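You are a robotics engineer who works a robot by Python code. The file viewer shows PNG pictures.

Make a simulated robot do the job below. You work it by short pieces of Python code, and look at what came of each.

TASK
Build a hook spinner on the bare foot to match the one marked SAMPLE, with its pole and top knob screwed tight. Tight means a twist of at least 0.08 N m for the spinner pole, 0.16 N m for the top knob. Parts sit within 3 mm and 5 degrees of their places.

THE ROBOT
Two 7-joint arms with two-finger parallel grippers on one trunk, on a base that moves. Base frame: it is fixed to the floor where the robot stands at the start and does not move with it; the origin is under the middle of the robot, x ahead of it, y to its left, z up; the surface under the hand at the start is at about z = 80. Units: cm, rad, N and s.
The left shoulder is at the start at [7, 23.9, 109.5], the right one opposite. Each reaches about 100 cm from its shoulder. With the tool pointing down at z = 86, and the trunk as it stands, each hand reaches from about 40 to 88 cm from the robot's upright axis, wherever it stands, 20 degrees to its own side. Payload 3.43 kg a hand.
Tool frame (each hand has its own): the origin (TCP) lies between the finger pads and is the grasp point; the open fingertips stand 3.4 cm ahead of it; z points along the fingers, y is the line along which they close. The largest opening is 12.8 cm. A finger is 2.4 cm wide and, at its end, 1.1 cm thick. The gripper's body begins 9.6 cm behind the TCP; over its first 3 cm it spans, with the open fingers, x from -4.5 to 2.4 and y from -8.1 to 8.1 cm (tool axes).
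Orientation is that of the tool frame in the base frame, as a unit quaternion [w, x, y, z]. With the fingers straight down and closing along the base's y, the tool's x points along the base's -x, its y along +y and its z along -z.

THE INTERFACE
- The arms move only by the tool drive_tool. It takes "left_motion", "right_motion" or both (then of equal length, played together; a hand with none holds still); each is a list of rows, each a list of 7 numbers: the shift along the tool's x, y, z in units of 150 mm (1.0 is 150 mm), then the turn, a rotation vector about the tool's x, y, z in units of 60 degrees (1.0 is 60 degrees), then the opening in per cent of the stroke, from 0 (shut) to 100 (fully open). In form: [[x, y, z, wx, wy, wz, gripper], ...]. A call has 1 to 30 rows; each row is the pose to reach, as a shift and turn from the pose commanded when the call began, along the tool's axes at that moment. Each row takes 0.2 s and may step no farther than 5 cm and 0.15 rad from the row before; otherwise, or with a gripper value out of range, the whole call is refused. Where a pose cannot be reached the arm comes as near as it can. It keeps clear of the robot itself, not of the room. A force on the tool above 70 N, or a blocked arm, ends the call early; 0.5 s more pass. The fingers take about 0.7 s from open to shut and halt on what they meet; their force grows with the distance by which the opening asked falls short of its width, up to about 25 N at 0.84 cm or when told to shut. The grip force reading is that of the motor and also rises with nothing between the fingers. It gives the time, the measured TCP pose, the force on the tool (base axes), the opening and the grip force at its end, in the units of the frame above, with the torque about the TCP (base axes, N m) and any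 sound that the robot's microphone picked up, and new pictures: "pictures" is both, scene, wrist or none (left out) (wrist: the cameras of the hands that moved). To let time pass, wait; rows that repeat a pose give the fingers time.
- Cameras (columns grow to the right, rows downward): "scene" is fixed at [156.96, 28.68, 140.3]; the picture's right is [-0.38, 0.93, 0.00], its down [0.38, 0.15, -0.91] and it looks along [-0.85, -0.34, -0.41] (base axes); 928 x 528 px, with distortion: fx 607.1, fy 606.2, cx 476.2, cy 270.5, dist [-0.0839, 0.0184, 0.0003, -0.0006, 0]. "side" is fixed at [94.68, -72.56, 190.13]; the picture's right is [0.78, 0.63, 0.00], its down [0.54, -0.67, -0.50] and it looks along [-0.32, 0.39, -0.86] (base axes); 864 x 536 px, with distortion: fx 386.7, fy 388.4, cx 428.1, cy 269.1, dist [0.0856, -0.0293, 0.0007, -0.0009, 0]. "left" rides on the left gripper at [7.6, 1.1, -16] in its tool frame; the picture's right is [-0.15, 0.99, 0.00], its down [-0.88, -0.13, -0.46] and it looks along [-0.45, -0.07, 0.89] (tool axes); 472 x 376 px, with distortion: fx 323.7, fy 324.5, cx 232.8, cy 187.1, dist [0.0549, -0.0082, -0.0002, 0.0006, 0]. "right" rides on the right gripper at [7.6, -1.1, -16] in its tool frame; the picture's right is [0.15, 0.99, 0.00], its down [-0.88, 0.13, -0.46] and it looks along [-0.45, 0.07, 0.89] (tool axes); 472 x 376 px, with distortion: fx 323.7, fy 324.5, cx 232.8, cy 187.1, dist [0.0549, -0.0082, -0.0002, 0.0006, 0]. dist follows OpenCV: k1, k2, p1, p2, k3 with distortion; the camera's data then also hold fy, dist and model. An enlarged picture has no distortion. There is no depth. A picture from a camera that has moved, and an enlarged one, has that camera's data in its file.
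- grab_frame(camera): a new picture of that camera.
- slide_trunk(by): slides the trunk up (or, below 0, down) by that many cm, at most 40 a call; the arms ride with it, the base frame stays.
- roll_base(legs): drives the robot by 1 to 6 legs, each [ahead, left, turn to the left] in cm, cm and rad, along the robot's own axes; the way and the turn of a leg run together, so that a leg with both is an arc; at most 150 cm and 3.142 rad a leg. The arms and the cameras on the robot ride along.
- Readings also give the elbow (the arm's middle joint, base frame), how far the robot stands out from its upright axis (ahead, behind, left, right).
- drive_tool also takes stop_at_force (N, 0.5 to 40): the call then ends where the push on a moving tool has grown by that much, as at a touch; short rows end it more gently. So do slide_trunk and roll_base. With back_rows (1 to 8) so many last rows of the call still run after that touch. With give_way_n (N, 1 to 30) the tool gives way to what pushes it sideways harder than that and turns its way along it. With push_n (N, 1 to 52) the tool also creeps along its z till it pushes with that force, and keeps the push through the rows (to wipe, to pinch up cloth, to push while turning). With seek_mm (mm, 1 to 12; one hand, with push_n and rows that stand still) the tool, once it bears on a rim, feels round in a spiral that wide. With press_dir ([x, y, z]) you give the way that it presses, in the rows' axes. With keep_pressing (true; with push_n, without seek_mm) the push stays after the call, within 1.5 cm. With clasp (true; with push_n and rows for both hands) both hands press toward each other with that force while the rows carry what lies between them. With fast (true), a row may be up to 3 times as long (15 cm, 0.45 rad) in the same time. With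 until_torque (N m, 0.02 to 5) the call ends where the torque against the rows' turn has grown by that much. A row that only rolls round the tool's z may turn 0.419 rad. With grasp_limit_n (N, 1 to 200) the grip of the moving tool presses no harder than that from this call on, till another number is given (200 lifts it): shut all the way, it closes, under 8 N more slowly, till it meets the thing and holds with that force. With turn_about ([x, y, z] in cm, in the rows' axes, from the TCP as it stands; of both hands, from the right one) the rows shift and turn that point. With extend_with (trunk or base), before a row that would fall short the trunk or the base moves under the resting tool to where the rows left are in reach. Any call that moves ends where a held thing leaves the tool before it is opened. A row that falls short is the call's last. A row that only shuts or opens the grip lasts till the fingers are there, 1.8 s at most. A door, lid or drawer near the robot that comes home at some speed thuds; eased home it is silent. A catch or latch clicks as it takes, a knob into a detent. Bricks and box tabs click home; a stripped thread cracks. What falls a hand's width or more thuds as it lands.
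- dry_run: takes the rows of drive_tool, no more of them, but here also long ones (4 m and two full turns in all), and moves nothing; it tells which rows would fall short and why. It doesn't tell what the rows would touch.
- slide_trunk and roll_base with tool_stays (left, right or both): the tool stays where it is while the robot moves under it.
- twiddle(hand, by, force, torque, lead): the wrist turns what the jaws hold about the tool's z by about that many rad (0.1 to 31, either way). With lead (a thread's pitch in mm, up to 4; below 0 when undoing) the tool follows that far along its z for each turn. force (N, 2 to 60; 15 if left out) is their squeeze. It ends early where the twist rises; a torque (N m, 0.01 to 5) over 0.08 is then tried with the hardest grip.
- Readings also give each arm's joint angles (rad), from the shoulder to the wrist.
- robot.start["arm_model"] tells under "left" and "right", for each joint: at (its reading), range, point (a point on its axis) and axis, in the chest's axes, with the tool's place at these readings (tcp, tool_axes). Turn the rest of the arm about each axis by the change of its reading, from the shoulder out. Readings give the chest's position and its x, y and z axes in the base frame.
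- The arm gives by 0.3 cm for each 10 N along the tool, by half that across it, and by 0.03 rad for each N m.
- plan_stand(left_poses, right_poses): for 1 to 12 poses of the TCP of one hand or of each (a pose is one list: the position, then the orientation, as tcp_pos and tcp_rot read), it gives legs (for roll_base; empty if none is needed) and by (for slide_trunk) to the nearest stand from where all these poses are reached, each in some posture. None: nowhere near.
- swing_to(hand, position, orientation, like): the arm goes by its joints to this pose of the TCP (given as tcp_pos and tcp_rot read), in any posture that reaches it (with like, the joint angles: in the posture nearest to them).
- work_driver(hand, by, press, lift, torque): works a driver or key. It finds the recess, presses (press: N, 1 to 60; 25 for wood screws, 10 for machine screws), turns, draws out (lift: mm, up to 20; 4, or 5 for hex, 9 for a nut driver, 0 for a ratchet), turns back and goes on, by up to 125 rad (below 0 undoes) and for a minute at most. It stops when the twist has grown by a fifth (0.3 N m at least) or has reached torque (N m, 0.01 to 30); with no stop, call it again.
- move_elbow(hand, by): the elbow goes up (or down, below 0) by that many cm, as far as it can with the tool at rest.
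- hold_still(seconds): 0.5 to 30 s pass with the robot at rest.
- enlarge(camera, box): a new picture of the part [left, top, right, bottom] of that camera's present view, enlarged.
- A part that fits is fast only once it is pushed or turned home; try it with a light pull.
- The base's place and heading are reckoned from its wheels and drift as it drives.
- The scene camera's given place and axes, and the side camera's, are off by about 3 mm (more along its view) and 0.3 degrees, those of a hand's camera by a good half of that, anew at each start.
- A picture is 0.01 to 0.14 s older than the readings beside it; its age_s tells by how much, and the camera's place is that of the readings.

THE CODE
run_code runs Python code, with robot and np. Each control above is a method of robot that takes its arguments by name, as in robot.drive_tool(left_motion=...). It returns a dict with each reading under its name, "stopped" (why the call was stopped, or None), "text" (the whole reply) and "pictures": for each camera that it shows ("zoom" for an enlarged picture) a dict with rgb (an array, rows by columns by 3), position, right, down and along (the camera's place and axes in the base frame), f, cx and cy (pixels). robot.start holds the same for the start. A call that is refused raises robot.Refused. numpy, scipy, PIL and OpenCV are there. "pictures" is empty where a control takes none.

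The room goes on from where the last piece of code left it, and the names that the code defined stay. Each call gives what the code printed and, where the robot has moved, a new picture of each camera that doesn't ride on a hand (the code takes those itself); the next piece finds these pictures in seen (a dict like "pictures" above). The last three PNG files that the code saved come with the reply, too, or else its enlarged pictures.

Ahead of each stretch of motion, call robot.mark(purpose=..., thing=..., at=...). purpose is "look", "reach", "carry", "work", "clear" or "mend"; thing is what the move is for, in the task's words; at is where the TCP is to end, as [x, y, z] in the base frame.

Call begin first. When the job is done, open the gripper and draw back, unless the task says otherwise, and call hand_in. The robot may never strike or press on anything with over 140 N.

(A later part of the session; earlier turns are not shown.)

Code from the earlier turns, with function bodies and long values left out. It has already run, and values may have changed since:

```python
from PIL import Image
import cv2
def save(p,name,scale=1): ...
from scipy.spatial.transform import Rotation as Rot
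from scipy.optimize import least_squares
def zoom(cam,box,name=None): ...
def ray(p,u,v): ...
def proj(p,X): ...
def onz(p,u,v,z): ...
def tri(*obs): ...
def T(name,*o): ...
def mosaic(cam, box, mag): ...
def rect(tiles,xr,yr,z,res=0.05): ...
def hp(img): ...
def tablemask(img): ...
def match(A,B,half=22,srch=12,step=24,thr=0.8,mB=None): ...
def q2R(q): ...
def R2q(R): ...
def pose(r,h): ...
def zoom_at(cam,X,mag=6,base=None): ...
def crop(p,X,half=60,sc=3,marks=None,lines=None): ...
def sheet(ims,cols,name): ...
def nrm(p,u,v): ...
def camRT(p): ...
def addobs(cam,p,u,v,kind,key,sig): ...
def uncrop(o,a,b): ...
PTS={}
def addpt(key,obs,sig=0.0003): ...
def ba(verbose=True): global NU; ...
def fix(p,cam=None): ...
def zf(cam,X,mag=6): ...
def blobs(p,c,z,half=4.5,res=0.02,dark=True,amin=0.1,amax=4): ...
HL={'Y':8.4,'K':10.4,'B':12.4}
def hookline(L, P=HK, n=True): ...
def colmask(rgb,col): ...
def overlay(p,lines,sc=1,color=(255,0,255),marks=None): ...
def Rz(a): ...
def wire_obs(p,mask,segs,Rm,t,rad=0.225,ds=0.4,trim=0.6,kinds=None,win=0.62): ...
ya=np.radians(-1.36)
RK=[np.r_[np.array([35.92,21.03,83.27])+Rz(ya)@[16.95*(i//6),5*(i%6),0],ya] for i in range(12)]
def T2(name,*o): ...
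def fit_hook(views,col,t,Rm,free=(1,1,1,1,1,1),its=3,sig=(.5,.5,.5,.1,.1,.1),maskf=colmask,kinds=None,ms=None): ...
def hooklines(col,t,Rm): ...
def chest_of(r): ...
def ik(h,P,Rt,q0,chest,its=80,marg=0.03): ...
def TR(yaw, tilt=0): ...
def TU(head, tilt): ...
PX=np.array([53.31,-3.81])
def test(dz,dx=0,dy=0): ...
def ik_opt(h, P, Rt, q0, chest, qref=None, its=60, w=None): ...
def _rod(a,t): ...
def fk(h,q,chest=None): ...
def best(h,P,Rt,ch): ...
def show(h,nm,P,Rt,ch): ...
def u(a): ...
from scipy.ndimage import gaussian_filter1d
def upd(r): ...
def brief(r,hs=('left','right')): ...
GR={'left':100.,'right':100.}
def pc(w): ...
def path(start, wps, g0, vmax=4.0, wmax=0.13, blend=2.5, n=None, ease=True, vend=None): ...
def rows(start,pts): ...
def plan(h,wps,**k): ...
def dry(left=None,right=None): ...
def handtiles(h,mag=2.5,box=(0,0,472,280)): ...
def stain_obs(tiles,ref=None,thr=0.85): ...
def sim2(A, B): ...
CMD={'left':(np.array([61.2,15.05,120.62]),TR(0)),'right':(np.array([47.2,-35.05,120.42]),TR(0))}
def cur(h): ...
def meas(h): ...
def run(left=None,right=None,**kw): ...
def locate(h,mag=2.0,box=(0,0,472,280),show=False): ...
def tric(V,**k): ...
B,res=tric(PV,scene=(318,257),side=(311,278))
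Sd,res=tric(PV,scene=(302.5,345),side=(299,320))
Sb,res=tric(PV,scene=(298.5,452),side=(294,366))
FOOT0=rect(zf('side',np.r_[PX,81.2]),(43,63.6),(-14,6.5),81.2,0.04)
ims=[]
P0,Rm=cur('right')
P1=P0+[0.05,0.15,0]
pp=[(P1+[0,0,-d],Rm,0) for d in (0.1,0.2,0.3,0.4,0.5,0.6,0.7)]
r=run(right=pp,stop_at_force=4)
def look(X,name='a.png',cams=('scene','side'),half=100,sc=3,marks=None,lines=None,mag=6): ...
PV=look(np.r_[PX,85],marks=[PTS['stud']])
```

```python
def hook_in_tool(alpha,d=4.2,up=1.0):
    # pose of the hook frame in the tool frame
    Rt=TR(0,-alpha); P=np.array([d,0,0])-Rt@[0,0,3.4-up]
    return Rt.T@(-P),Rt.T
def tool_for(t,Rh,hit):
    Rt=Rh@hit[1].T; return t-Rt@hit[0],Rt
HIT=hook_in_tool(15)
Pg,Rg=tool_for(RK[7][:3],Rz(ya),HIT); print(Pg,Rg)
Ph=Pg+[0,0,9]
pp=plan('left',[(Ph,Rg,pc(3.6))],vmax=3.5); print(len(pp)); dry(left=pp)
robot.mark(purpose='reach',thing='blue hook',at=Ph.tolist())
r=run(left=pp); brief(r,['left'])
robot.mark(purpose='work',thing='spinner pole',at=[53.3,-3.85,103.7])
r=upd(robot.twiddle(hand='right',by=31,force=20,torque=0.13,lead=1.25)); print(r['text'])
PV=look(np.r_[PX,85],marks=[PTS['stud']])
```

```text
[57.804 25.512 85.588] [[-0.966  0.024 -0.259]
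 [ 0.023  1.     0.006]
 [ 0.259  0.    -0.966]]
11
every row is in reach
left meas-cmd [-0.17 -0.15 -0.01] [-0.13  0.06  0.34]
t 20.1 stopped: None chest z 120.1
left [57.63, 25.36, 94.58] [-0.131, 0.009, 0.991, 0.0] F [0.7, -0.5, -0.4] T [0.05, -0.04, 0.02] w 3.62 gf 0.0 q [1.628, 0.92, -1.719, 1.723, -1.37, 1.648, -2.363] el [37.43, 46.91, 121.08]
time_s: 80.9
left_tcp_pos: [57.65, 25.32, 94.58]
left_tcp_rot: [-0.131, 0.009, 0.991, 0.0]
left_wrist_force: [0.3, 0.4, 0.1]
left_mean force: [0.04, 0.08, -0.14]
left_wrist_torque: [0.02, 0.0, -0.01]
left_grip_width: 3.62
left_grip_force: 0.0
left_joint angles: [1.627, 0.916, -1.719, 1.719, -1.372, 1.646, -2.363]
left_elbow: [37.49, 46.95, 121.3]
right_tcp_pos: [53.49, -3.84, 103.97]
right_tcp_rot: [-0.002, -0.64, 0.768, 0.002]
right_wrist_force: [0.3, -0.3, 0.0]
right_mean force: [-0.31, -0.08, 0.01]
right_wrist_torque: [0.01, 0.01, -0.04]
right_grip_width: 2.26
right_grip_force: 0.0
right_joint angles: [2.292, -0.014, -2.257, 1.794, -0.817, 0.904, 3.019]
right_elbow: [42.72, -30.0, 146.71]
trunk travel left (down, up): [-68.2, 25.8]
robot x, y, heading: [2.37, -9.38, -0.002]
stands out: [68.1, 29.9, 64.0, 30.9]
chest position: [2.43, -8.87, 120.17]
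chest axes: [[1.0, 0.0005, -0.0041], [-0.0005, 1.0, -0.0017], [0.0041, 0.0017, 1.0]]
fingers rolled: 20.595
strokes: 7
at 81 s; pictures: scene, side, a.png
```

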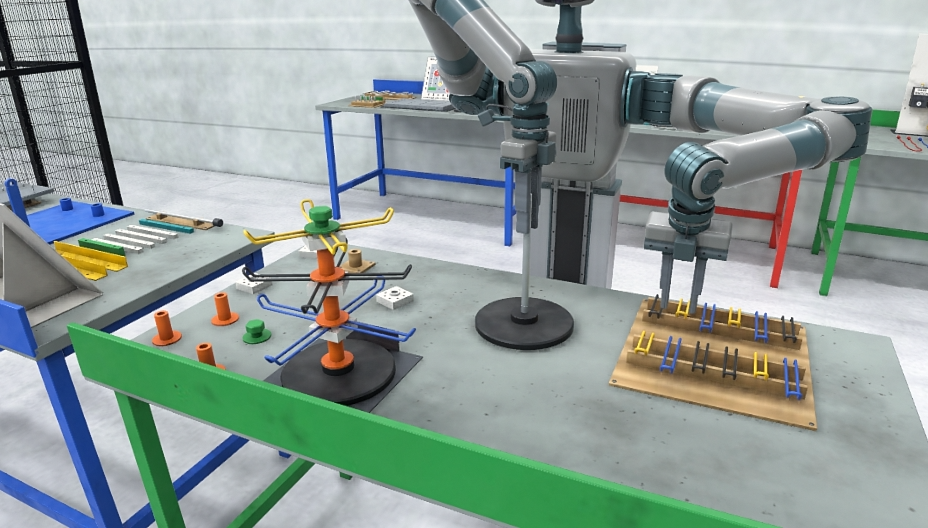

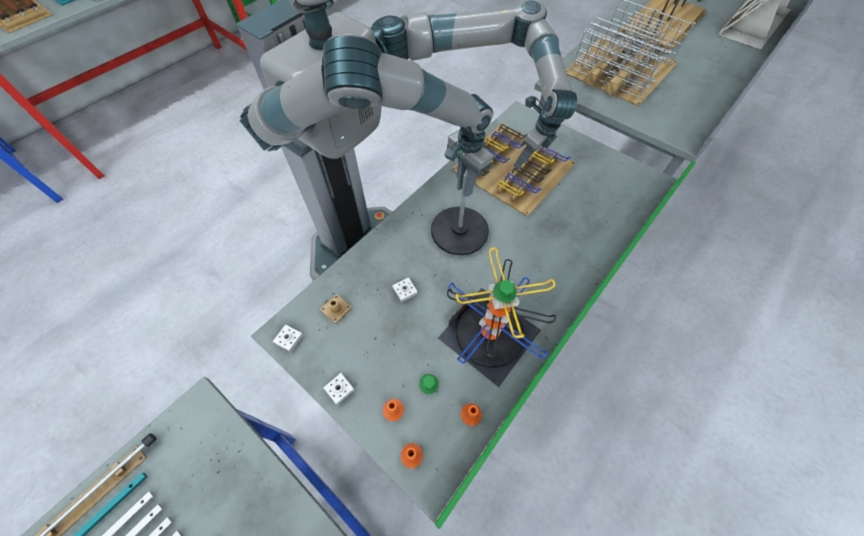

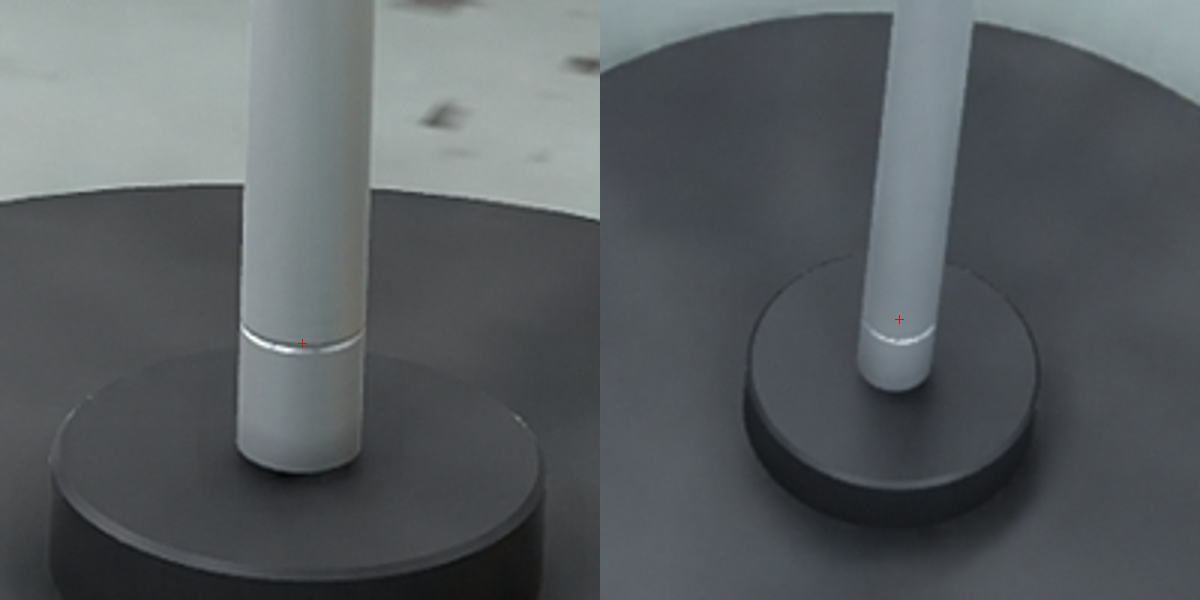

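```python
robot.mark(purpose='work',thing='spinner pole',at=[53.3,-3.85,103.7])
r=upd(robot.twiddle(hand='right',by=20,force=20,torque=0.13,lead=1.25)); print(r['text'])
PV=look(np.r_[PX,85],marks=[PTS['stud']])
FOOT1=rect(zf('side',np.r_[PX,81.2]),(43,63.6),(-14,6.5),81.2,0.04)
def enh(i): 
    g=cv2.GaussianBlur(cv2.cvtColor(i,cv2.COLOR_RGB2GRAY),(0,0),2).astype(float); m=np.median(g[150:370,150:370]); return Image.fromarray(np.clip((g-m)*8+128,0,255).astype(np.uint8)).convert('RGB')
sheet([enh(FOOT0),enh(FOOT1)],2,'b.png')
```

```text
time_s: 111.7
left_tcp_pos: [57.65, 25.32, 94.57]
left_tcp_rot: [-0.131, 0.009, 0.991, 0.0]
left_wrist_force: [-0.7, -0.1, 0.3]
left_mean force: [-0.04, -0.24, 0.0]
left_wrist_torque: [-0.01, -0.03, 0.0]
left_grip_width: 3.62
left_grip_force: 0.1
left_joint angles: [1.627, 0.918, -1.719, 1.721, -1.372, 1.646, -2.363]
left_elbow: [37.7, 46.79, 121.26]
right_tcp_pos: [53.34, -3.81, 104.08]
right_tcp_rot: [0.002, 0.954, 0.299, -0.006]
right_wrist_force: [0.1, -0.6, 0.2]
right_mean force: [0.24, -0.18, -0.09]
right_wrist_torque: [-0.01, 0.03, -0.04]
right_grip_width: 2.26
right_grip_force: 0.0
right_joint angles: [1.932, 0.159, -1.801, 1.791, -1.243, 1.346, 0.944]
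right_elbow: [49.46, -36.57, 134.63]
trunk travel left (down, up): [-68.3, 25.7]
robot x, y, heading: [2.37, -9.38, -0.002]
stands out: [68.1, 29.9, 64.0, 33.9]
chest position: [2.45, -8.9, 120.17]
chest axes: [[1.0, 0.0005, -0.0043], [-0.0005, 1.0, -0.0015], [0.0043, 0.0015, 1.0]]
fingers rolled: 4.52
strokes: 4
stopped: the twist at the wrist rose to the torque asked for
at 112 s; pictures: scene, side, a.png, b.png
```

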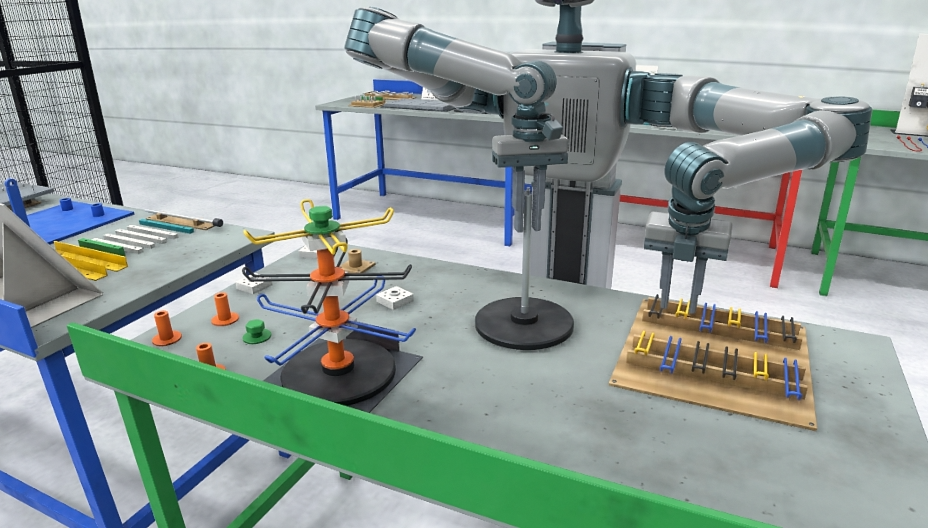

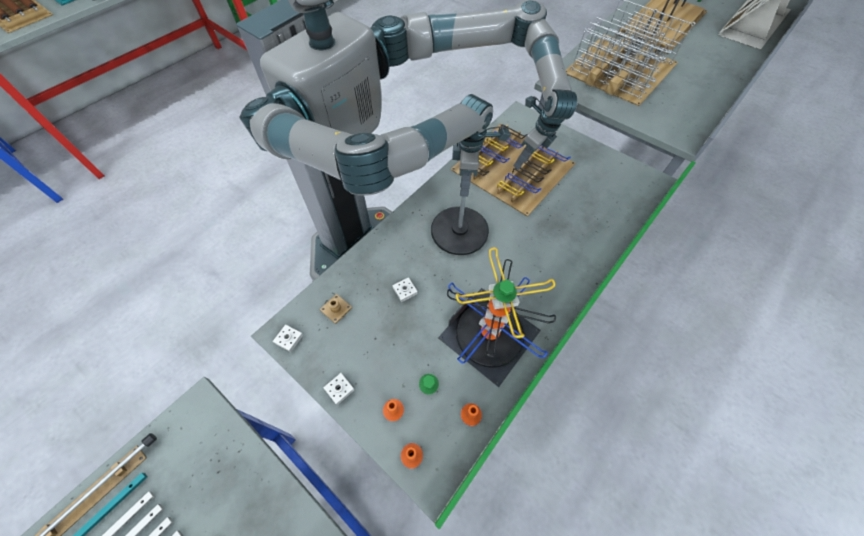

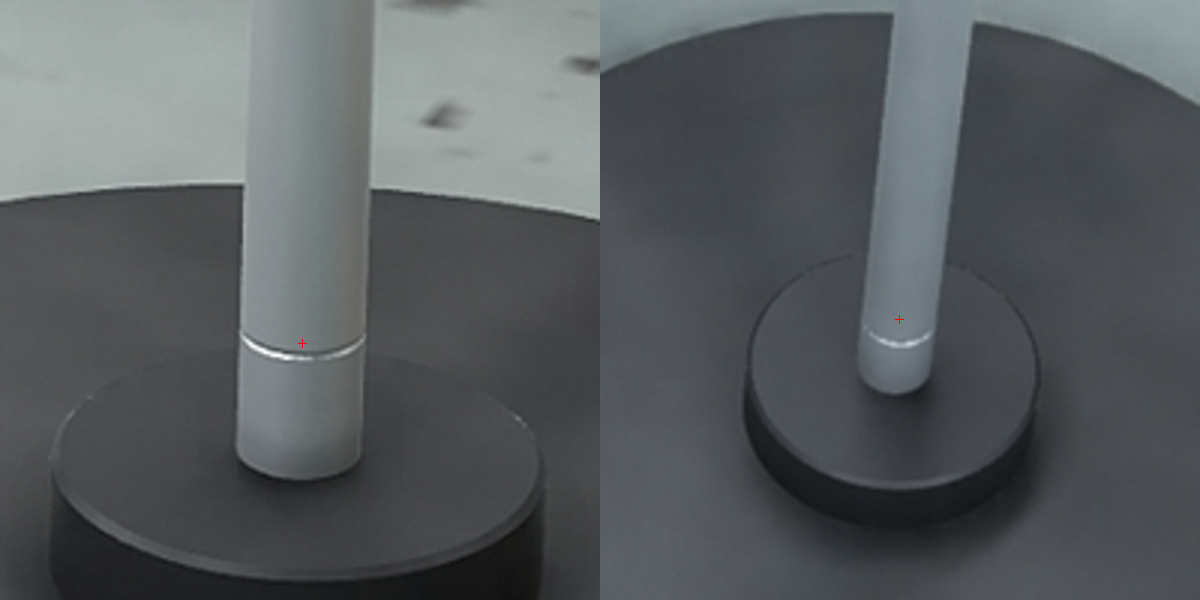

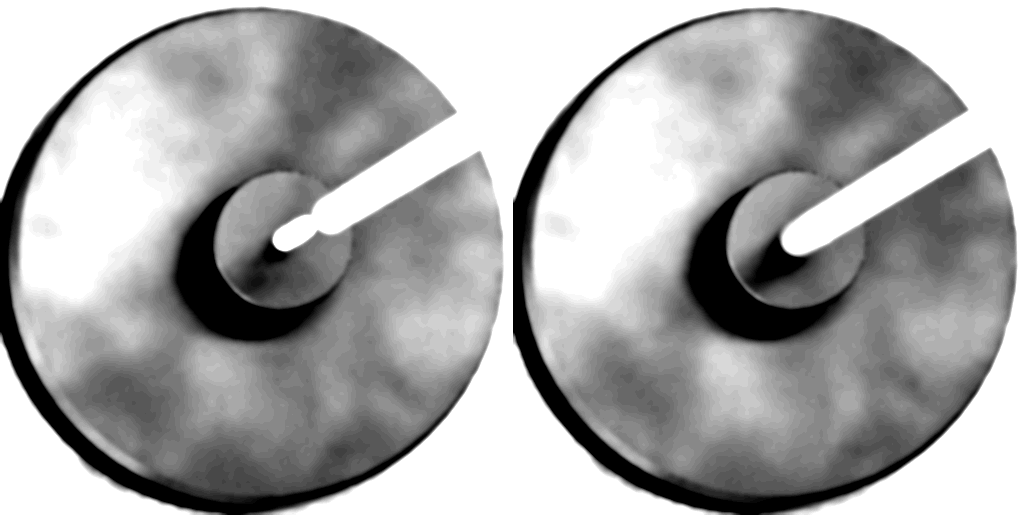

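```python
CMD['right']=meas('right'); GR['right']=pc(2.26)
def part_in_tool(height,ahead,tilt=45,side=0):
    # part frame: origin at its bottom centre, z up, x along the heading; its axis crosses the tool's z 'ahead' of the TCP at 'height'
    Rt=TU(0,tilt); P=np.array([0,0,height])-Rt@[side,0,ahead]
    return Rt.T@(-P),Rt.T
SIT=part_in_tool(4.2,1.5)
SP={'A':np.array([74.6,-62.39,80.03]),'B':np.array([85.38,-67.5,80.03]),'C':np.array([91.5,-50.18,80.03])}
def gripper_pts(P,Rm,w,h):
    s=1 if h=='left' else -1; pts=[]
    for y in (w/2,w/2+1.1,-w/2,-w/2-1.1):
        pts+=[[x,y,z] for x in (-1.2,1.2) for z in np.arange(-9,3.5,1.55)]
    pts+=[[x,y,z] for x in (-2.4,0,2.4) for y in np.linspace(-7.3,7.3,11) for z in (-9.6,-12,-14.8)]
    pts+=[[-4.5,y,z] for y in (-1.8,0,1.8) for z in (-9.6,-11.5,-13.5)]
    pts+=[[4.4*np.cos(a),4.4*np.sin(a),z] for a in np.arange(0,6.28,0.5) for z in (-15,-17.5,-20)]
    pts+=[[6.5*np.cos(a),6.5*np.sin(a),z] for a in np.arange(0,6.28,0.5) for z in (-22,-25,-28)]
    pts+=[[x,s*1.1+y,z] for x,z in ((6.2,-16.7),(7.6,-16),(9.2,-15.3),(10.7,-18.3),(7.7,-19.7)) for y in (-1.7,0,1.7)]
    return np.array(pts)@Rm.T+P
def hookpts(col,t,Rm): return np.concatenate([np.linspace(a,b,max(2,int(np.linalg.norm(b-a)/0.7))) for a,b,_ in hookline(HL[col])])@Rm.T+t
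SA=np.array([82.63,-28.49])
OBST={'sample':np.concatenate([hookpts(c,np.r_[SA+2.05*u(a0+90*k),z],Rz(np.radians(a0+90*k))) for c,z,a0 in (('B',90.9,-1.4),('K',99.1,23.5),('Y',107.3,48.2)) for k in range(4)]+[np.array([[SA[0]+2.7*np.cos(a),SA[1]+2.7*np.sin(a),z] for a in np.arange(0,6.28,.8) for z in np.arange(83,111.5,2)])]),
      'pole':np.array([[PX[0],PX[1],z] for z in np.arange(83,109.2,0.5)])}
from scipy.spatial import cKDTree
def clear(h,pp,extra=None,skip=()):
    out={}
    for k,o in OBST.items():
        if k in skip: continue
        T_=cKDTree(o); d=[]
        for P,Rm,g in pp:
            X=gripper_pts(P,Rm,max(g*0.128,2.0),h)
            if extra is not None: X=np.r_[X,extra@Rm.T+P]
            d.append(T_.query(X)[0].min())
        out[k]=(round(float(min(d)),1),int(np.argmin(d)))
    print('clearance',out,'lowest',round(min(gripper_pts(P,Rm,3,h)[:,2].min() for P,Rm,g in pp),2),'rows',len(pp))
Pg,Rg=tool_for(SP['A'],Rz(np.radians(5)),SIT); print(Pg)
P0,R0_=cur('right')
pp=plan('right',[(P0+R0_@[-5,0,-0.5],R0_,pc(4.6)),(np.array([52,-45,100.]),TU(12,35),pc(4.6)),(Pg+[-4.5,-0.4,6],Rg,pc(4.6)),(Pg,Rg,pc(4.4))],vmax=3.8,blend=2.5)
clear('right',pp); dry(right=pp)
print([p[0].round(1).tolist() for p in pp[:4]])
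```

```text
[ 73.543 -62.482  85.291]
clearance {'sample': (14.7, 7), 'pole': (1.3, 0)} lowest 82.04 rows 23
every row is in reach
[[52.5, -4.5, 104.2], [50.7, -6.1, 104.4], [49.6, -9.1, 104.3], [49.7, -12.7, 103.9]]
at 112 s; pictures: scene, side
```

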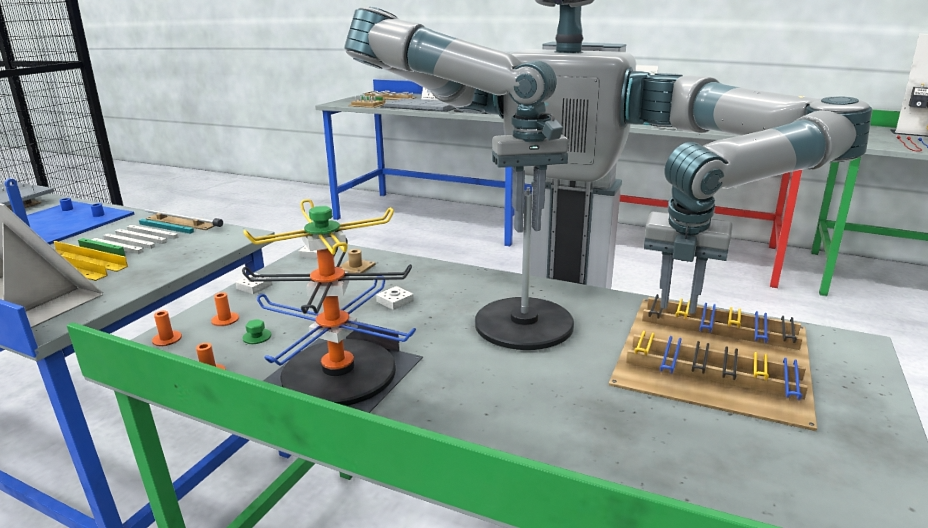

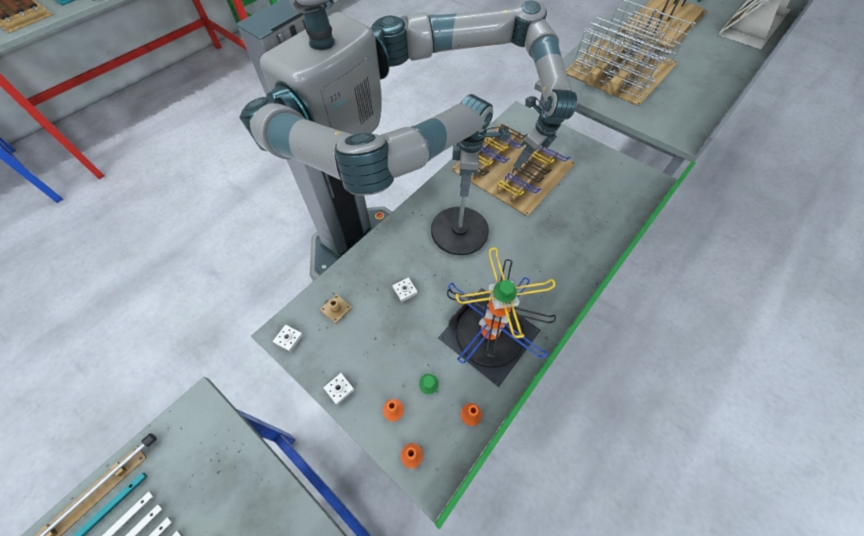

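```python
pp=plan('right',[(P0+R0_@[-4.5,0,-0.5],R0_,pc(4.6)),(np.array([56,-45,99.]),TU(14,33),pc(4.6)),(Pg+[-4.5,-0.8,5.5],Rg,pc(4.6)),(Pg,Rg,pc(4.4))],vmax=3.8,blend=2.5)
clear('right',pp); dry(right=pp)
robot.mark(purpose='reach',thing='spacer',at=Pg.tolist())
r=run(right=pp); brief(r,['right'])
def circ(c,rad,Rm=np.eye(3),n=48): a=np.linspace(0,2*np.pi,n); return np.c_[rad*np.cos(a),rad*np.sin(a),0*a]@Rm.T+c
def splines(t,Rm=np.eye(3)): return [circ(t+Rm@[0,0,5.8],1.2,Rm),circ(t+Rm@[0,0,5.8],0.75,Rm),circ(t+Rm@[0,0,0.3],2.6,Rm)]
z=zf('right',SP['A']+[0,0,4],2.5); overlay(z,splines(SP['A']),2).save('a.png')
PV=look(np.r_[PX,108.5],'b.png',marks=[np.r_[PX,109.06],np.r_[PX,107.7]])
```

```text
clearance {'sample': (12.3, 7), 'pole': (1.3, 0)} lowest 82.04 rows 22
every row is in reach
right meas-cmd [-0.22  0.   -0.06] [-0.17  0.03 -0.11]
t 117.1 stopped: None chest z 120.08
right [73.32, -62.48, 85.23] [-0.015, 0.923, 0.04, 0.382] F [0.0, 0.0, -0.4] T [0.0, 0.02, -0.01] w 4.49 gf 0.1 q [1.611, 1.178, -2.135, 1.564, -2.204, 0.342, 0.833] el [27.96, -71.69, 119.24]
at 117 s; pictures: scene, side, a.png, b.png
```

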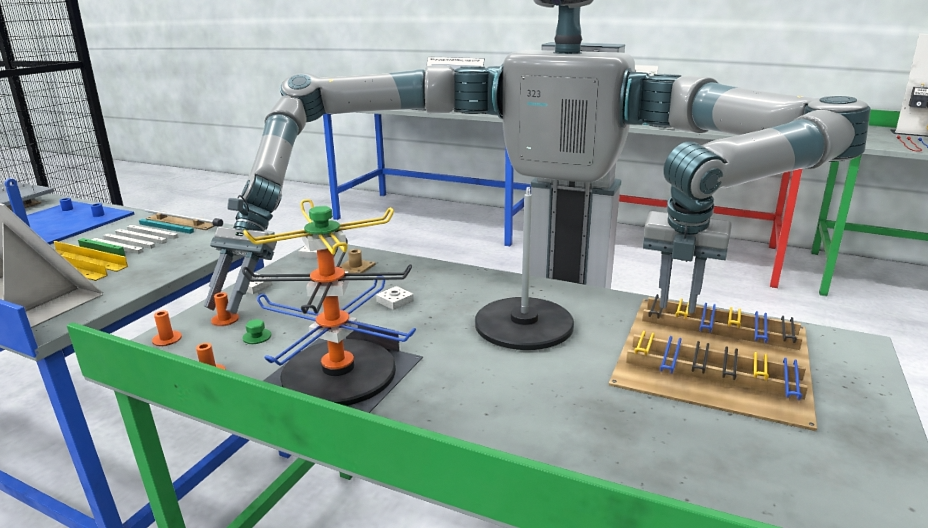

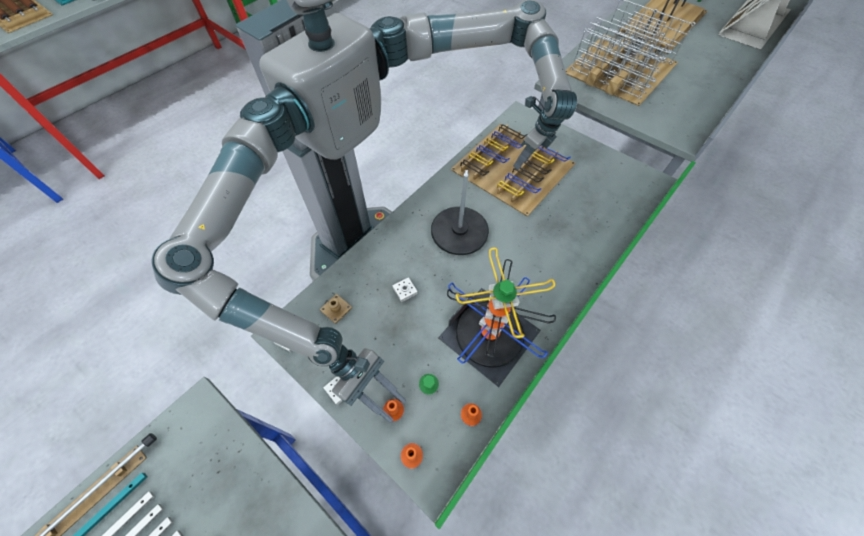

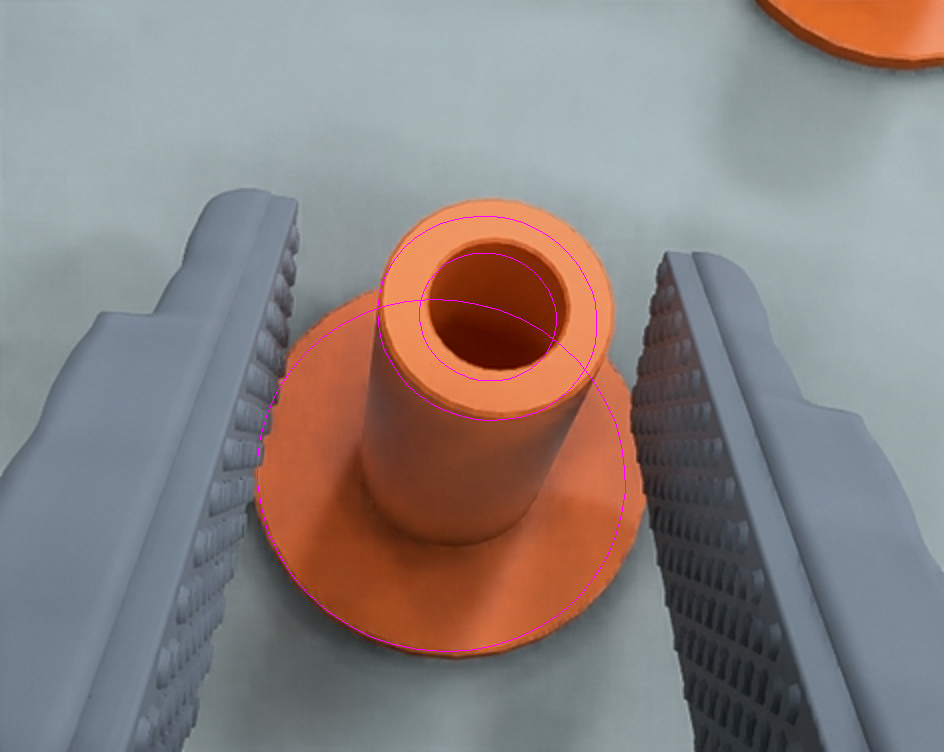

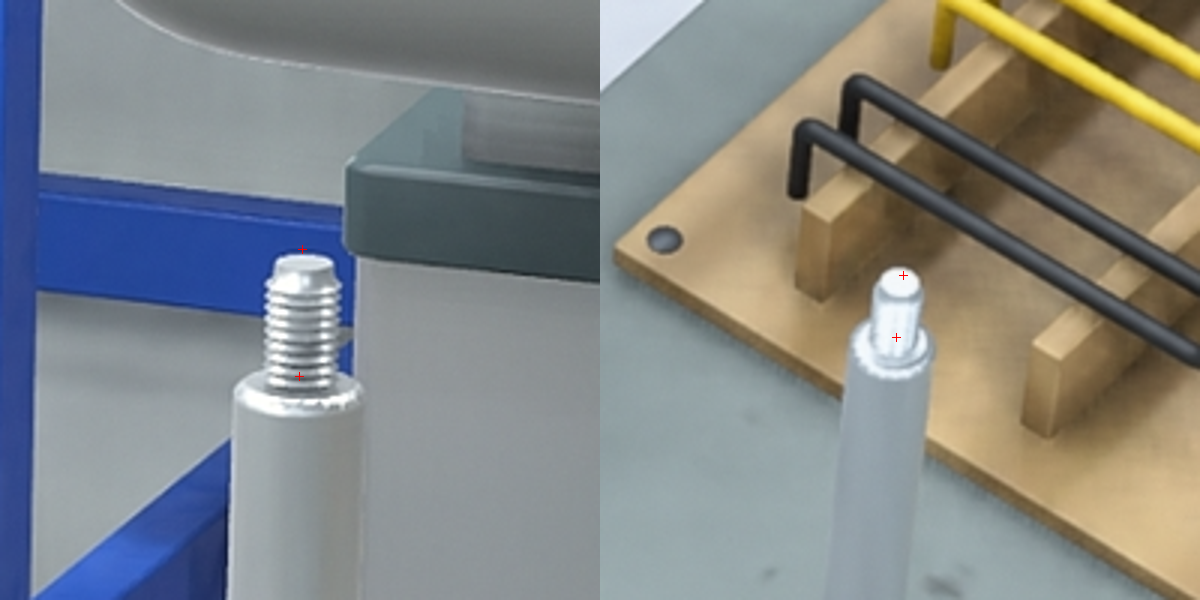

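```python
PT,res=tric(PV,scene=(303,264),side=(300,282)); print('pole tip',PT,res)
PS,res=tric(PV,scene=(298,390),side=(293,343)); print('pole shoulder',PS,res)
P0,R0_=cur('right')
robot.mark(purpose='reach',thing='spacer',at=P0.tolist())
r=run(right=[(P0+R0_@[0,0.08,0]+[0.2,0,0],R0_,0)],grasp_limit_n=12); brief(r,['right'])
def edge_pts(p,X,tang,nrm_out,img,win=0.3,sign=0,minstep=6):
    # strongest edge along the image normal near each projected model point
    out=[]; h,w=img.shape
    for i,(x,t,no) in enumerate(zip(X,tang,nrm_out)):
        uv=proj(p,[x,x+0.05*t,x+0.05*no]); d=uv[1]-uv[0]
        if np.linalg.norm(d)<1e-3: continue
        d/=np.linalg.norm(d); n=np.array([-d[1],d[0]])
        if n@(uv[2]-uv[0])<0: n=-n
        sc=p['f']/((x-p['position'])@p['along']); m=max(4,int(win*sc)); q=np.arange(-m,m+0.1,0.5)
        Q=uv[0]+q[:,None]*n
        if Q.min()<1 or Q[:,0].max()>w-2 or Q[:,1].max()>h-2: continue
        v=cv2.remap(img,Q[:,0].astype(np.float32)[None],Q[:,1].astype(np.float32)[None],cv2.INTER_LINEAR)[0]
        g=np.gradient(gaussian_filter1d(v,1.6))*2; g=g*sign if sign else abs(g); k=g[2:-2].argmax()+2
        if g[k]<minstep or k in (2,len(g)-3): continue
        dk=0.5*(g[k-1]-g[k+1])/(g[k-1]-2*g[k]+g[k+1]-1e-9)
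        out.append((i,uv[0]+(q[k]+dk*0.5)*n,n,sc))
    return out
def gray(p): return cv2.cvtColor(np.asarray(p['rgb']).astype(np.uint8),cv2.COLOR_RGB2GRAY).astype(np.float32)
def orange(p):
    f=np.asarray(p['rgb']).astype(np.float32); return ((f[...,0]-f[...,2])/(f.sum(2)+20)*400).astype(np.float32)
def fit_edges(views,feats,t,Rm,sig=(.3,.3,.3,.02,.02,.02),wins=(0.3,0.15,0.08),fr=None,draw=None):
    # feats: list of (view index, image, model points, tangents, outward normals, sign, minstep); part-frame perturbation
    t0=np.array(t,float); R0_=Rm; x=np.zeros(6); sg=np.array(sig,float); F=R0_ if fr is None else fr
    def PR(x): return t0+F@x[:3],Rot.from_rotvec(F@x[3:]).as_matrix()@R0_
    for win in wins:
        t,Rm=PR(x); O=[edge_pts(views[j],X@Rm.T+t,Tg@Rm.T,No@Rm.T,img,win,sn,ms) for j,img,X,Tg,No,sn,ms in feats]
        A=[(views[ft[0]],ft[2][[a[0] for a in o]],np.array([a[1] for a in o]),np.array([a[2] for a in o]),np.array([a[3] for a in o])) for ft,o in zip(feats,O) if o]
        def f(x):
            t,Rm=PR(x)
            return np.r_[np.concatenate([((proj(p,X@Rm.T+t)-uv)*n).sum(1)/sc/0.03 for p,X,uv,n,sc in A]),x/sg]
        s=least_squares(f,x,loss='cauchy',x_scale=sg); x=s.x
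    t,Rm=PR(x)
    return t,Rm,[len(o) for o in O],round(float(np.median(abs(s.fun[:-6])))*0.03,3)
def ring(c,rad,n=48,a0=0,a1=2*np.pi):
    a=np.linspace(a0,a1,n,endpoint=False); No=np.c_[np.cos(a),np.sin(a),0*a]
    return No*rad+c,np.c_[-np.sin(a),np.cos(a),0*a],No
def spacer_feats(j,p,t,Rm):
    g=gray(p); o=orange(p); c=Rm.T@(p['position']-t); az=np.arctan2(c[1],c[0]); F=[]
    F.append((j,g,*ring([0,0,5.8],SPD['bore']),1,2.5))
    F.append((j,o,*ring([0,0,0.1],SPD['fl'],30,az-1.3,az+1.3),-1,4))
    F.append((j,o,*ring([0,0,5.75],SPD['tube'],16,az+2.0,az+4.28),-1,4))
    return F
SPD=dict(bore=0.79,fl=2.7,tube=1.3)
def splines(t,Rm=np.eye(3)): return [circ(t+Rm@[0,0,5.75],SPD['tube'],Rm),circ(t+Rm@[0,0,5.8],SPD['bore'],Rm),circ(t+Rm@[0,0,0.1],SPD['fl'],Rm)]
z=zf('right',SP['A']+[0,0,4],2.5); t,Rm=SP['A']+[0.1,-0.1,0],Rz(np.radians(5))
t,Rm,n,e=fit_edges([z],spacer_feats(0,z,t,Rm),t,Rm,sig=(.3,.3,.1,.02,.02,1e-4)); print(t,Rot.from_matrix(Rm).as_euler('ZYX',degrees=True),n,e)
overlay(z,splines(t,Rm),2,color=(0,0,255)).save('a.png')
P,Rt=meas('right'); print('in tool',Rt.T@(t-P),SIT[0],np.degrees(Rot.from_matrix(SIT[1].T@Rt.T@Rm).as_rotvec()))
```

```text
pole tip [ 53.276  -3.821 108.903] [0. 0.]
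pole shoulder [ 53.28   -3.825 107.555] [0.01 0.01]
right meas-cmd [-0.26 -0.02 -0.1 ] [ 0.08  0.19 -0.13]
t 118.6 stopped: None chest z 120.08
right [73.49, -62.58, 85.19] [-0.017, 0.924, 0.039, 0.381] F [0.6, -0.9, 0.5] T [-0.03, -0.03, 0.02] w 2.5 gf 9.6 q [1.614, 1.171, -2.14, 1.553, -2.182, 0.339, 0.819] el [28.37, -71.42, 118.91]
[ 74.627 -62.439  79.921] [ 4.998  1.406 -0.195] [48, 18, 16] 0.011
in tool [-2.902 -0.035  4.545] [-2.97  0.    4.47] [-0.294  1.226  0.124]
at 119 s; pictures: scene, side, a.png
```

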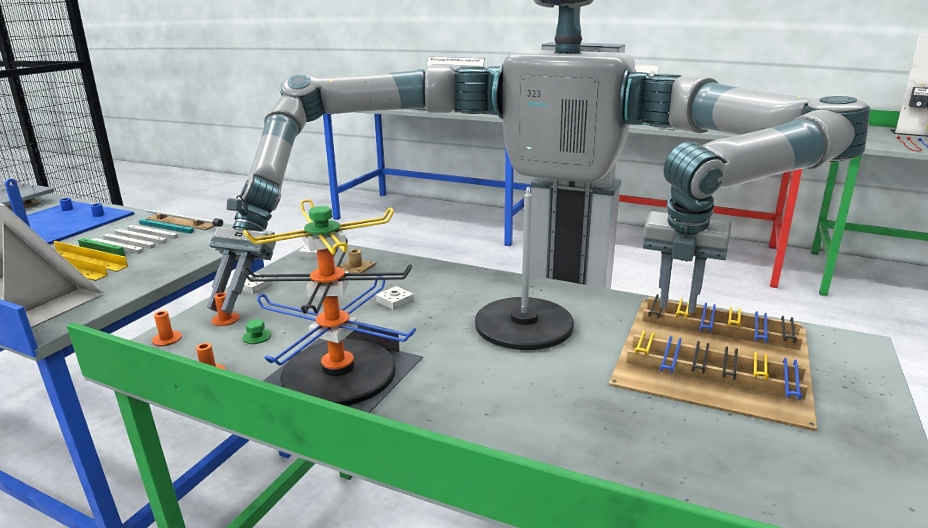

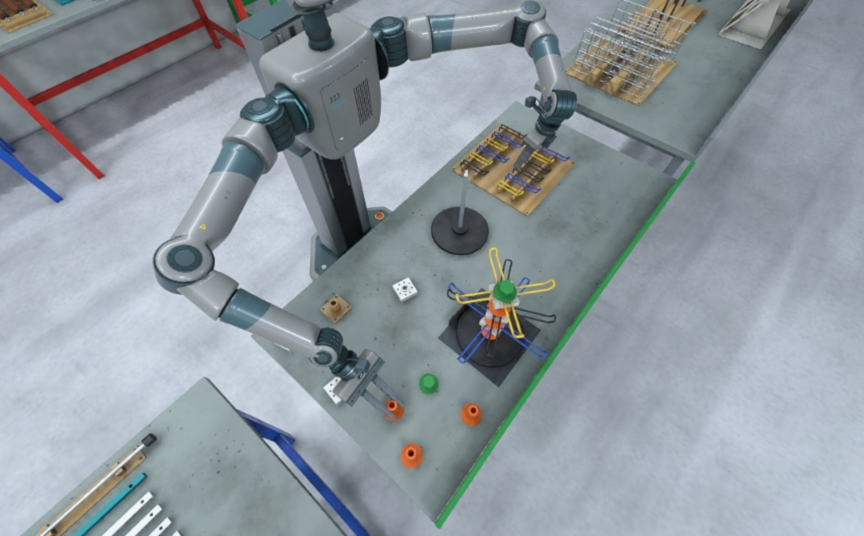

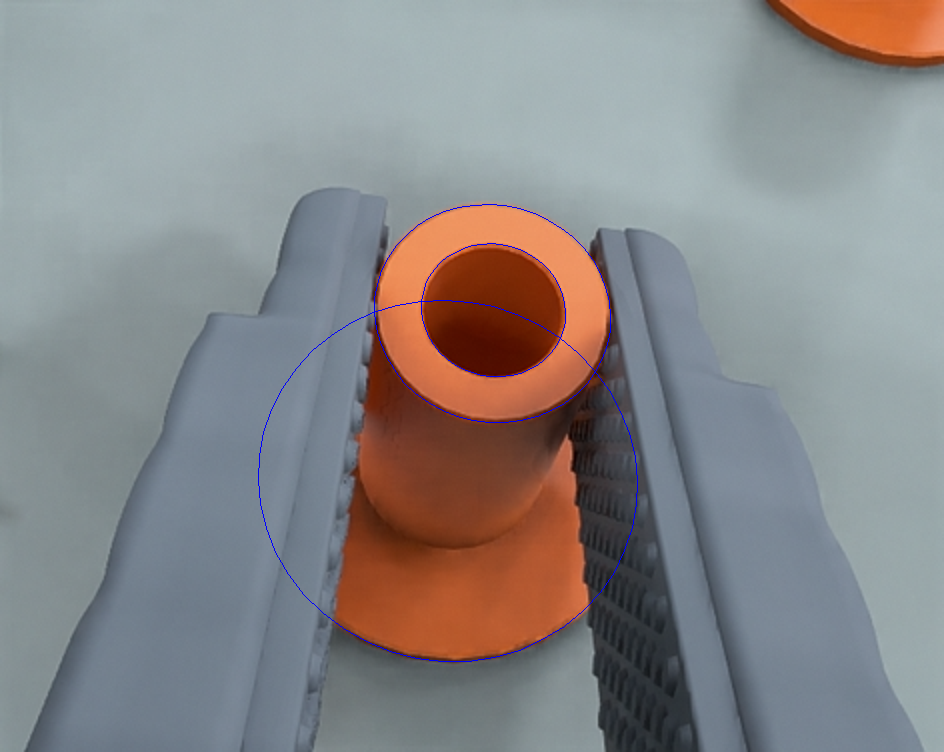

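```python
PX=np.array([53.29,-3.82]); PT=np.array([53.276,-3.821,108.9])
t,Rm=SP['A']+[0.1,-0.1,0],Rz(np.radians(5))
t,Rm,n,e=fit_edges([z],spacer_feats(0,z,t,Rm)[::2],t,Rm,sig=(.3,.3,.05,1e-4,1e-4,1e-4)); print(t,n,e)
INH=(Rt.T@(t-P),Rt.T@Rm); print(INH[0])
Ph,Rh=tool_for(np.r_[PT[:2],109.5],Rz(np.radians(62)),INH); Ph=Ph+[0.15,0.05,0]
P0,R0_=cur('right')
pp=plan('right',[(P0+[-1,0,6],R0_,0),(np.array([59,-42,106.]),TU(30,45),0),(Ph+[0,-8,3.0],Rh,0),(Ph+[0,0,2.6],Rh,0),(Ph,Rh,0)],vmax=3.8,blend=1.6)
spx=np.concatenate(splines(np.zeros(3)))@INH[1].T+INH[0]
clear('right',pp,spx); dry(right=pp)
print([p[0].round(1).tolist() for p in pp[-6:]])
robot.mark(purpose='carry',thing='spacer',at=Ph.tolist())
r=run(right=pp); brief(r,['right'])
def held(h,inh):
    P,Rt=meas(h); return P+Rt@inh[0],Rt@inh[1]
t,Rm=held('right',INH); print(t)
PV=look(np.r_[PX,111.5],'a.png',half=150,sc=3,lines=splines(t,Rm),marks=[PT])
```

```text
[ 74.83  -62.412  79.771] [48, 16] 0.01
[-2.862 -0.044  4.795]
clearance {'sample': (8.8, 11), 'pole': (2.6, 22)} lowest 83.13 rows 23
every row is in reach
[[53.6, -16.8, 116.4], [53.0, -13.4, 117.6], [52.8, -9.8, 117.8], [52.8, -6.3, 117.4], [52.8, -5.1, 115.9], [52.8, -5.0, 114.9]]
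right meas-cmd [ 0.   -0.13 -0.03] [ 0.13 -0.18 -0.31]
t 124.4 stopped: None chest z 120.23
right [52.84, -5.12, 114.89] [-0.196, 0.794, 0.473, 0.329] F [0.9, -1.0, -0.6] T [-0.01, 0.0, 0.01] w 2.49 gf 12.1 q [2.112, 0.546, -1.841, 2.258, -1.791, 0.688, 0.871] el [42.0, -52.46, 139.23]
[ 53.452  -3.896 109.475]
at 124 s; pictures: scene, side, a.png
```

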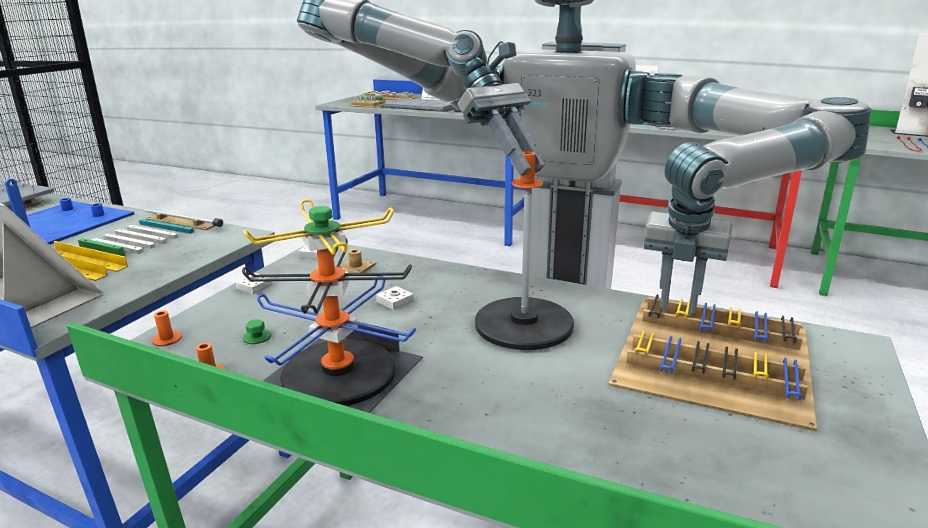

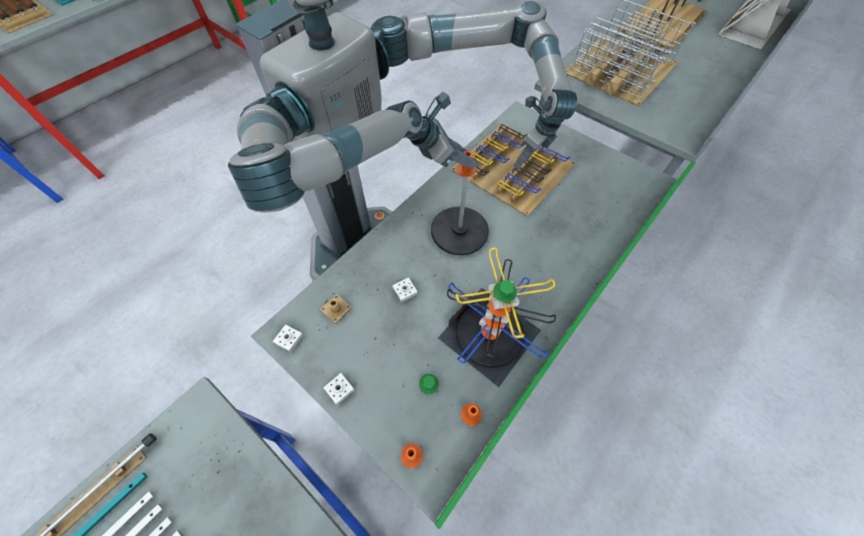

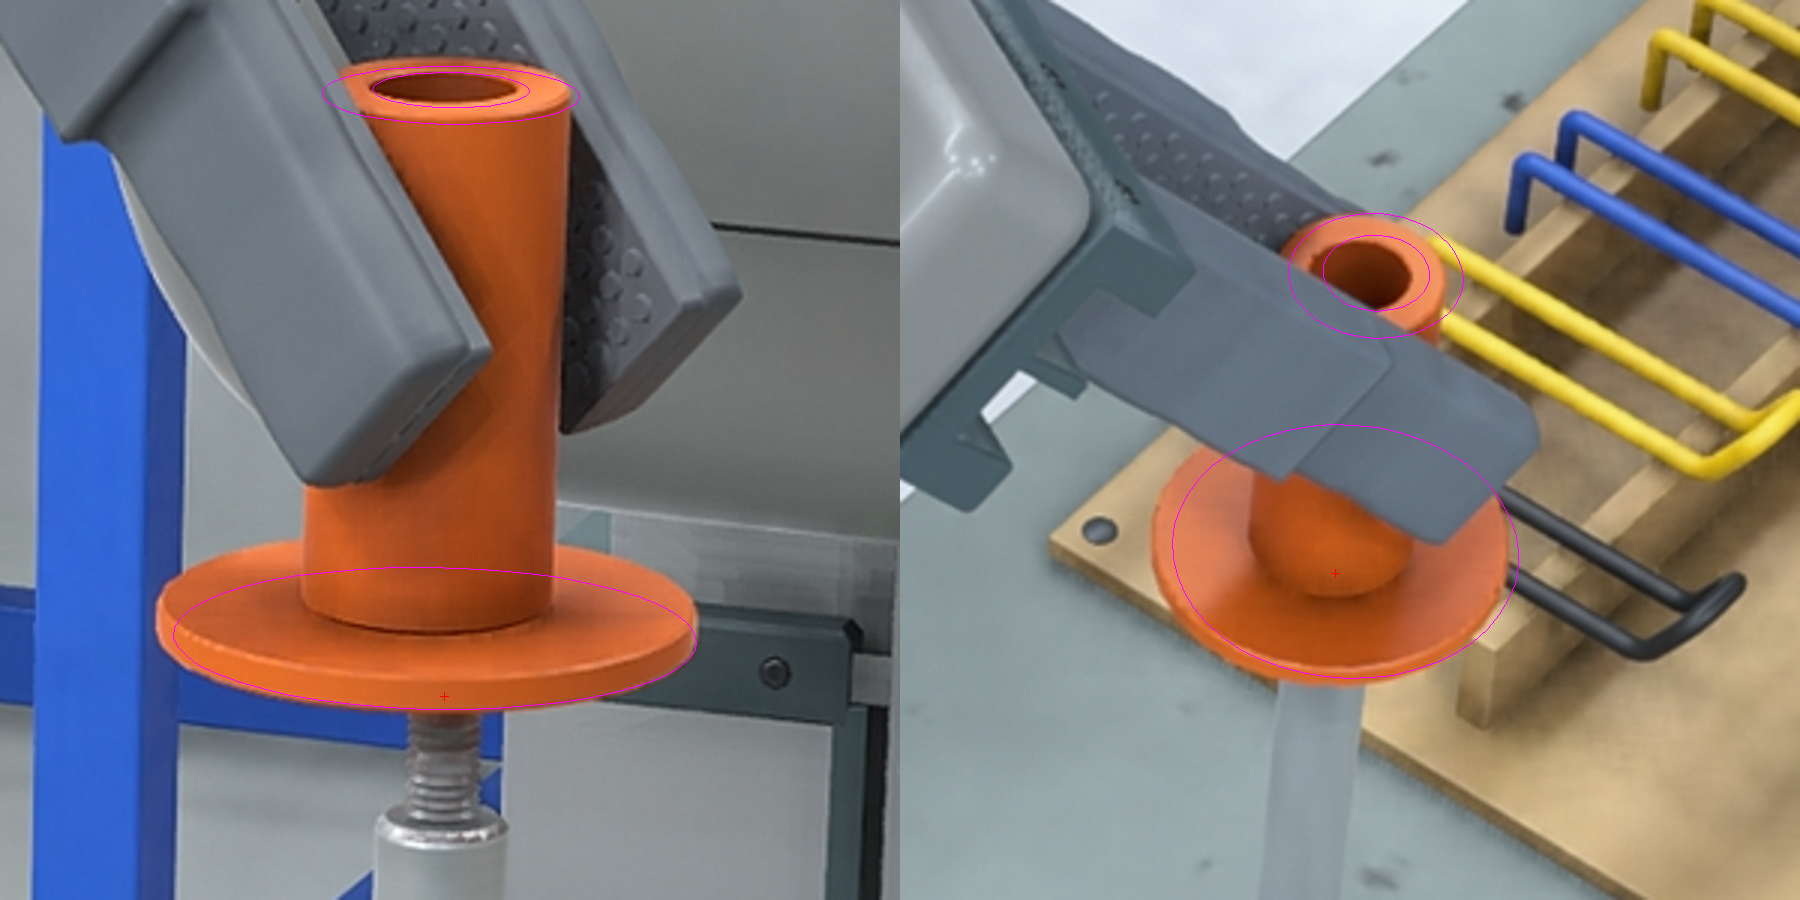

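```python
A,res=tric(PV,scene=(443,87),side=(460,272)); print('top',A,res)
B,res=tric(PV,scene=(428,607),side=(429.5,539)); print('flange top',B,res)
SPD=dict(bore=0.77,fl=2.8,tube=1.28)
def spacer_feats(j,p,t,Rm):
    g=gray(p); o=orange(p); c=Rm.T@(p['position']-t); az=np.arctan2(c[1],c[0]); F=[]
    F.append((j,g,*ring([0,0,5.8],SPD['bore']),1,2.5))
    F.append((j,o,*ring([0,0,0.02],SPD['fl'],40,az-1.6,az+1.6),-1,4))
    F.append((j,o,*ring([0,0,0.28],SPD['fl'],30,az+1.6,az+4.68),-1,4))
    F.append((j,o,*ring([0,0,5.77],SPD['tube'],16,az+1.7,az+4.58),-1,4))
    # tube's silhouette
    dist=np.hypot(c[0],c[1])
    if dist>20:
        for s in (-1,1):
            no=np.array([np.cos(az+s*np.pi/2),np.sin(az+s*np.pi/2),0]); zz=np.linspace(1.6,5.4,14)
            F.append((j,o,no*SPD['tube']+np.c_[0*zz,0*zz,zz],np.tile([0,0,1.],(14,1)),np.tile(no,(14,1)),-1,6))
    return F
def fit_spacer(V,t,Rm):
    vs=[V['scene'],V['side']]; ft=sum([spacer_feats(j,p,t,Rm) for j,p in enumerate(vs)],[])
    return fit_edges(vs,ft,t,Rm,sig=(.3,.3,.3,.02,.02,1e-4))
t,Rm,n,e=fit_spacer(PV,B-[0,0,0.3],Rm); print(t,Rm[:,2],n,e, 'top',t+Rm@[0,0,5.8])
sheet([crop(PV[c],np.r_[PX,111.5],150,3,lines=splines(t,Rm),marks=[PT])[0] for c in ('scene','side')],2,'a.png')
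P,Rt=meas('right'); print('in tool',Rt.T@(t-P),INH[0])
```

```text
top [ 53.242  -4.051 115.268] [0.02 0.02]
flange top [ 53.243  -4.058 109.818] [0.01 0.01]
[ 53.227  -4.056 109.491] [ 0.006 -0.004  1.   ] [48, 40, 21, 14, 1, 13, 38, 40, 12, 15, 0, 3] 0.023 top [ 53.259  -4.076 115.29 ]
in tool [-3.027 -0.167  4.609] [-2.862 -0.044  4.795]
at 124 s; pictures: a.png
```

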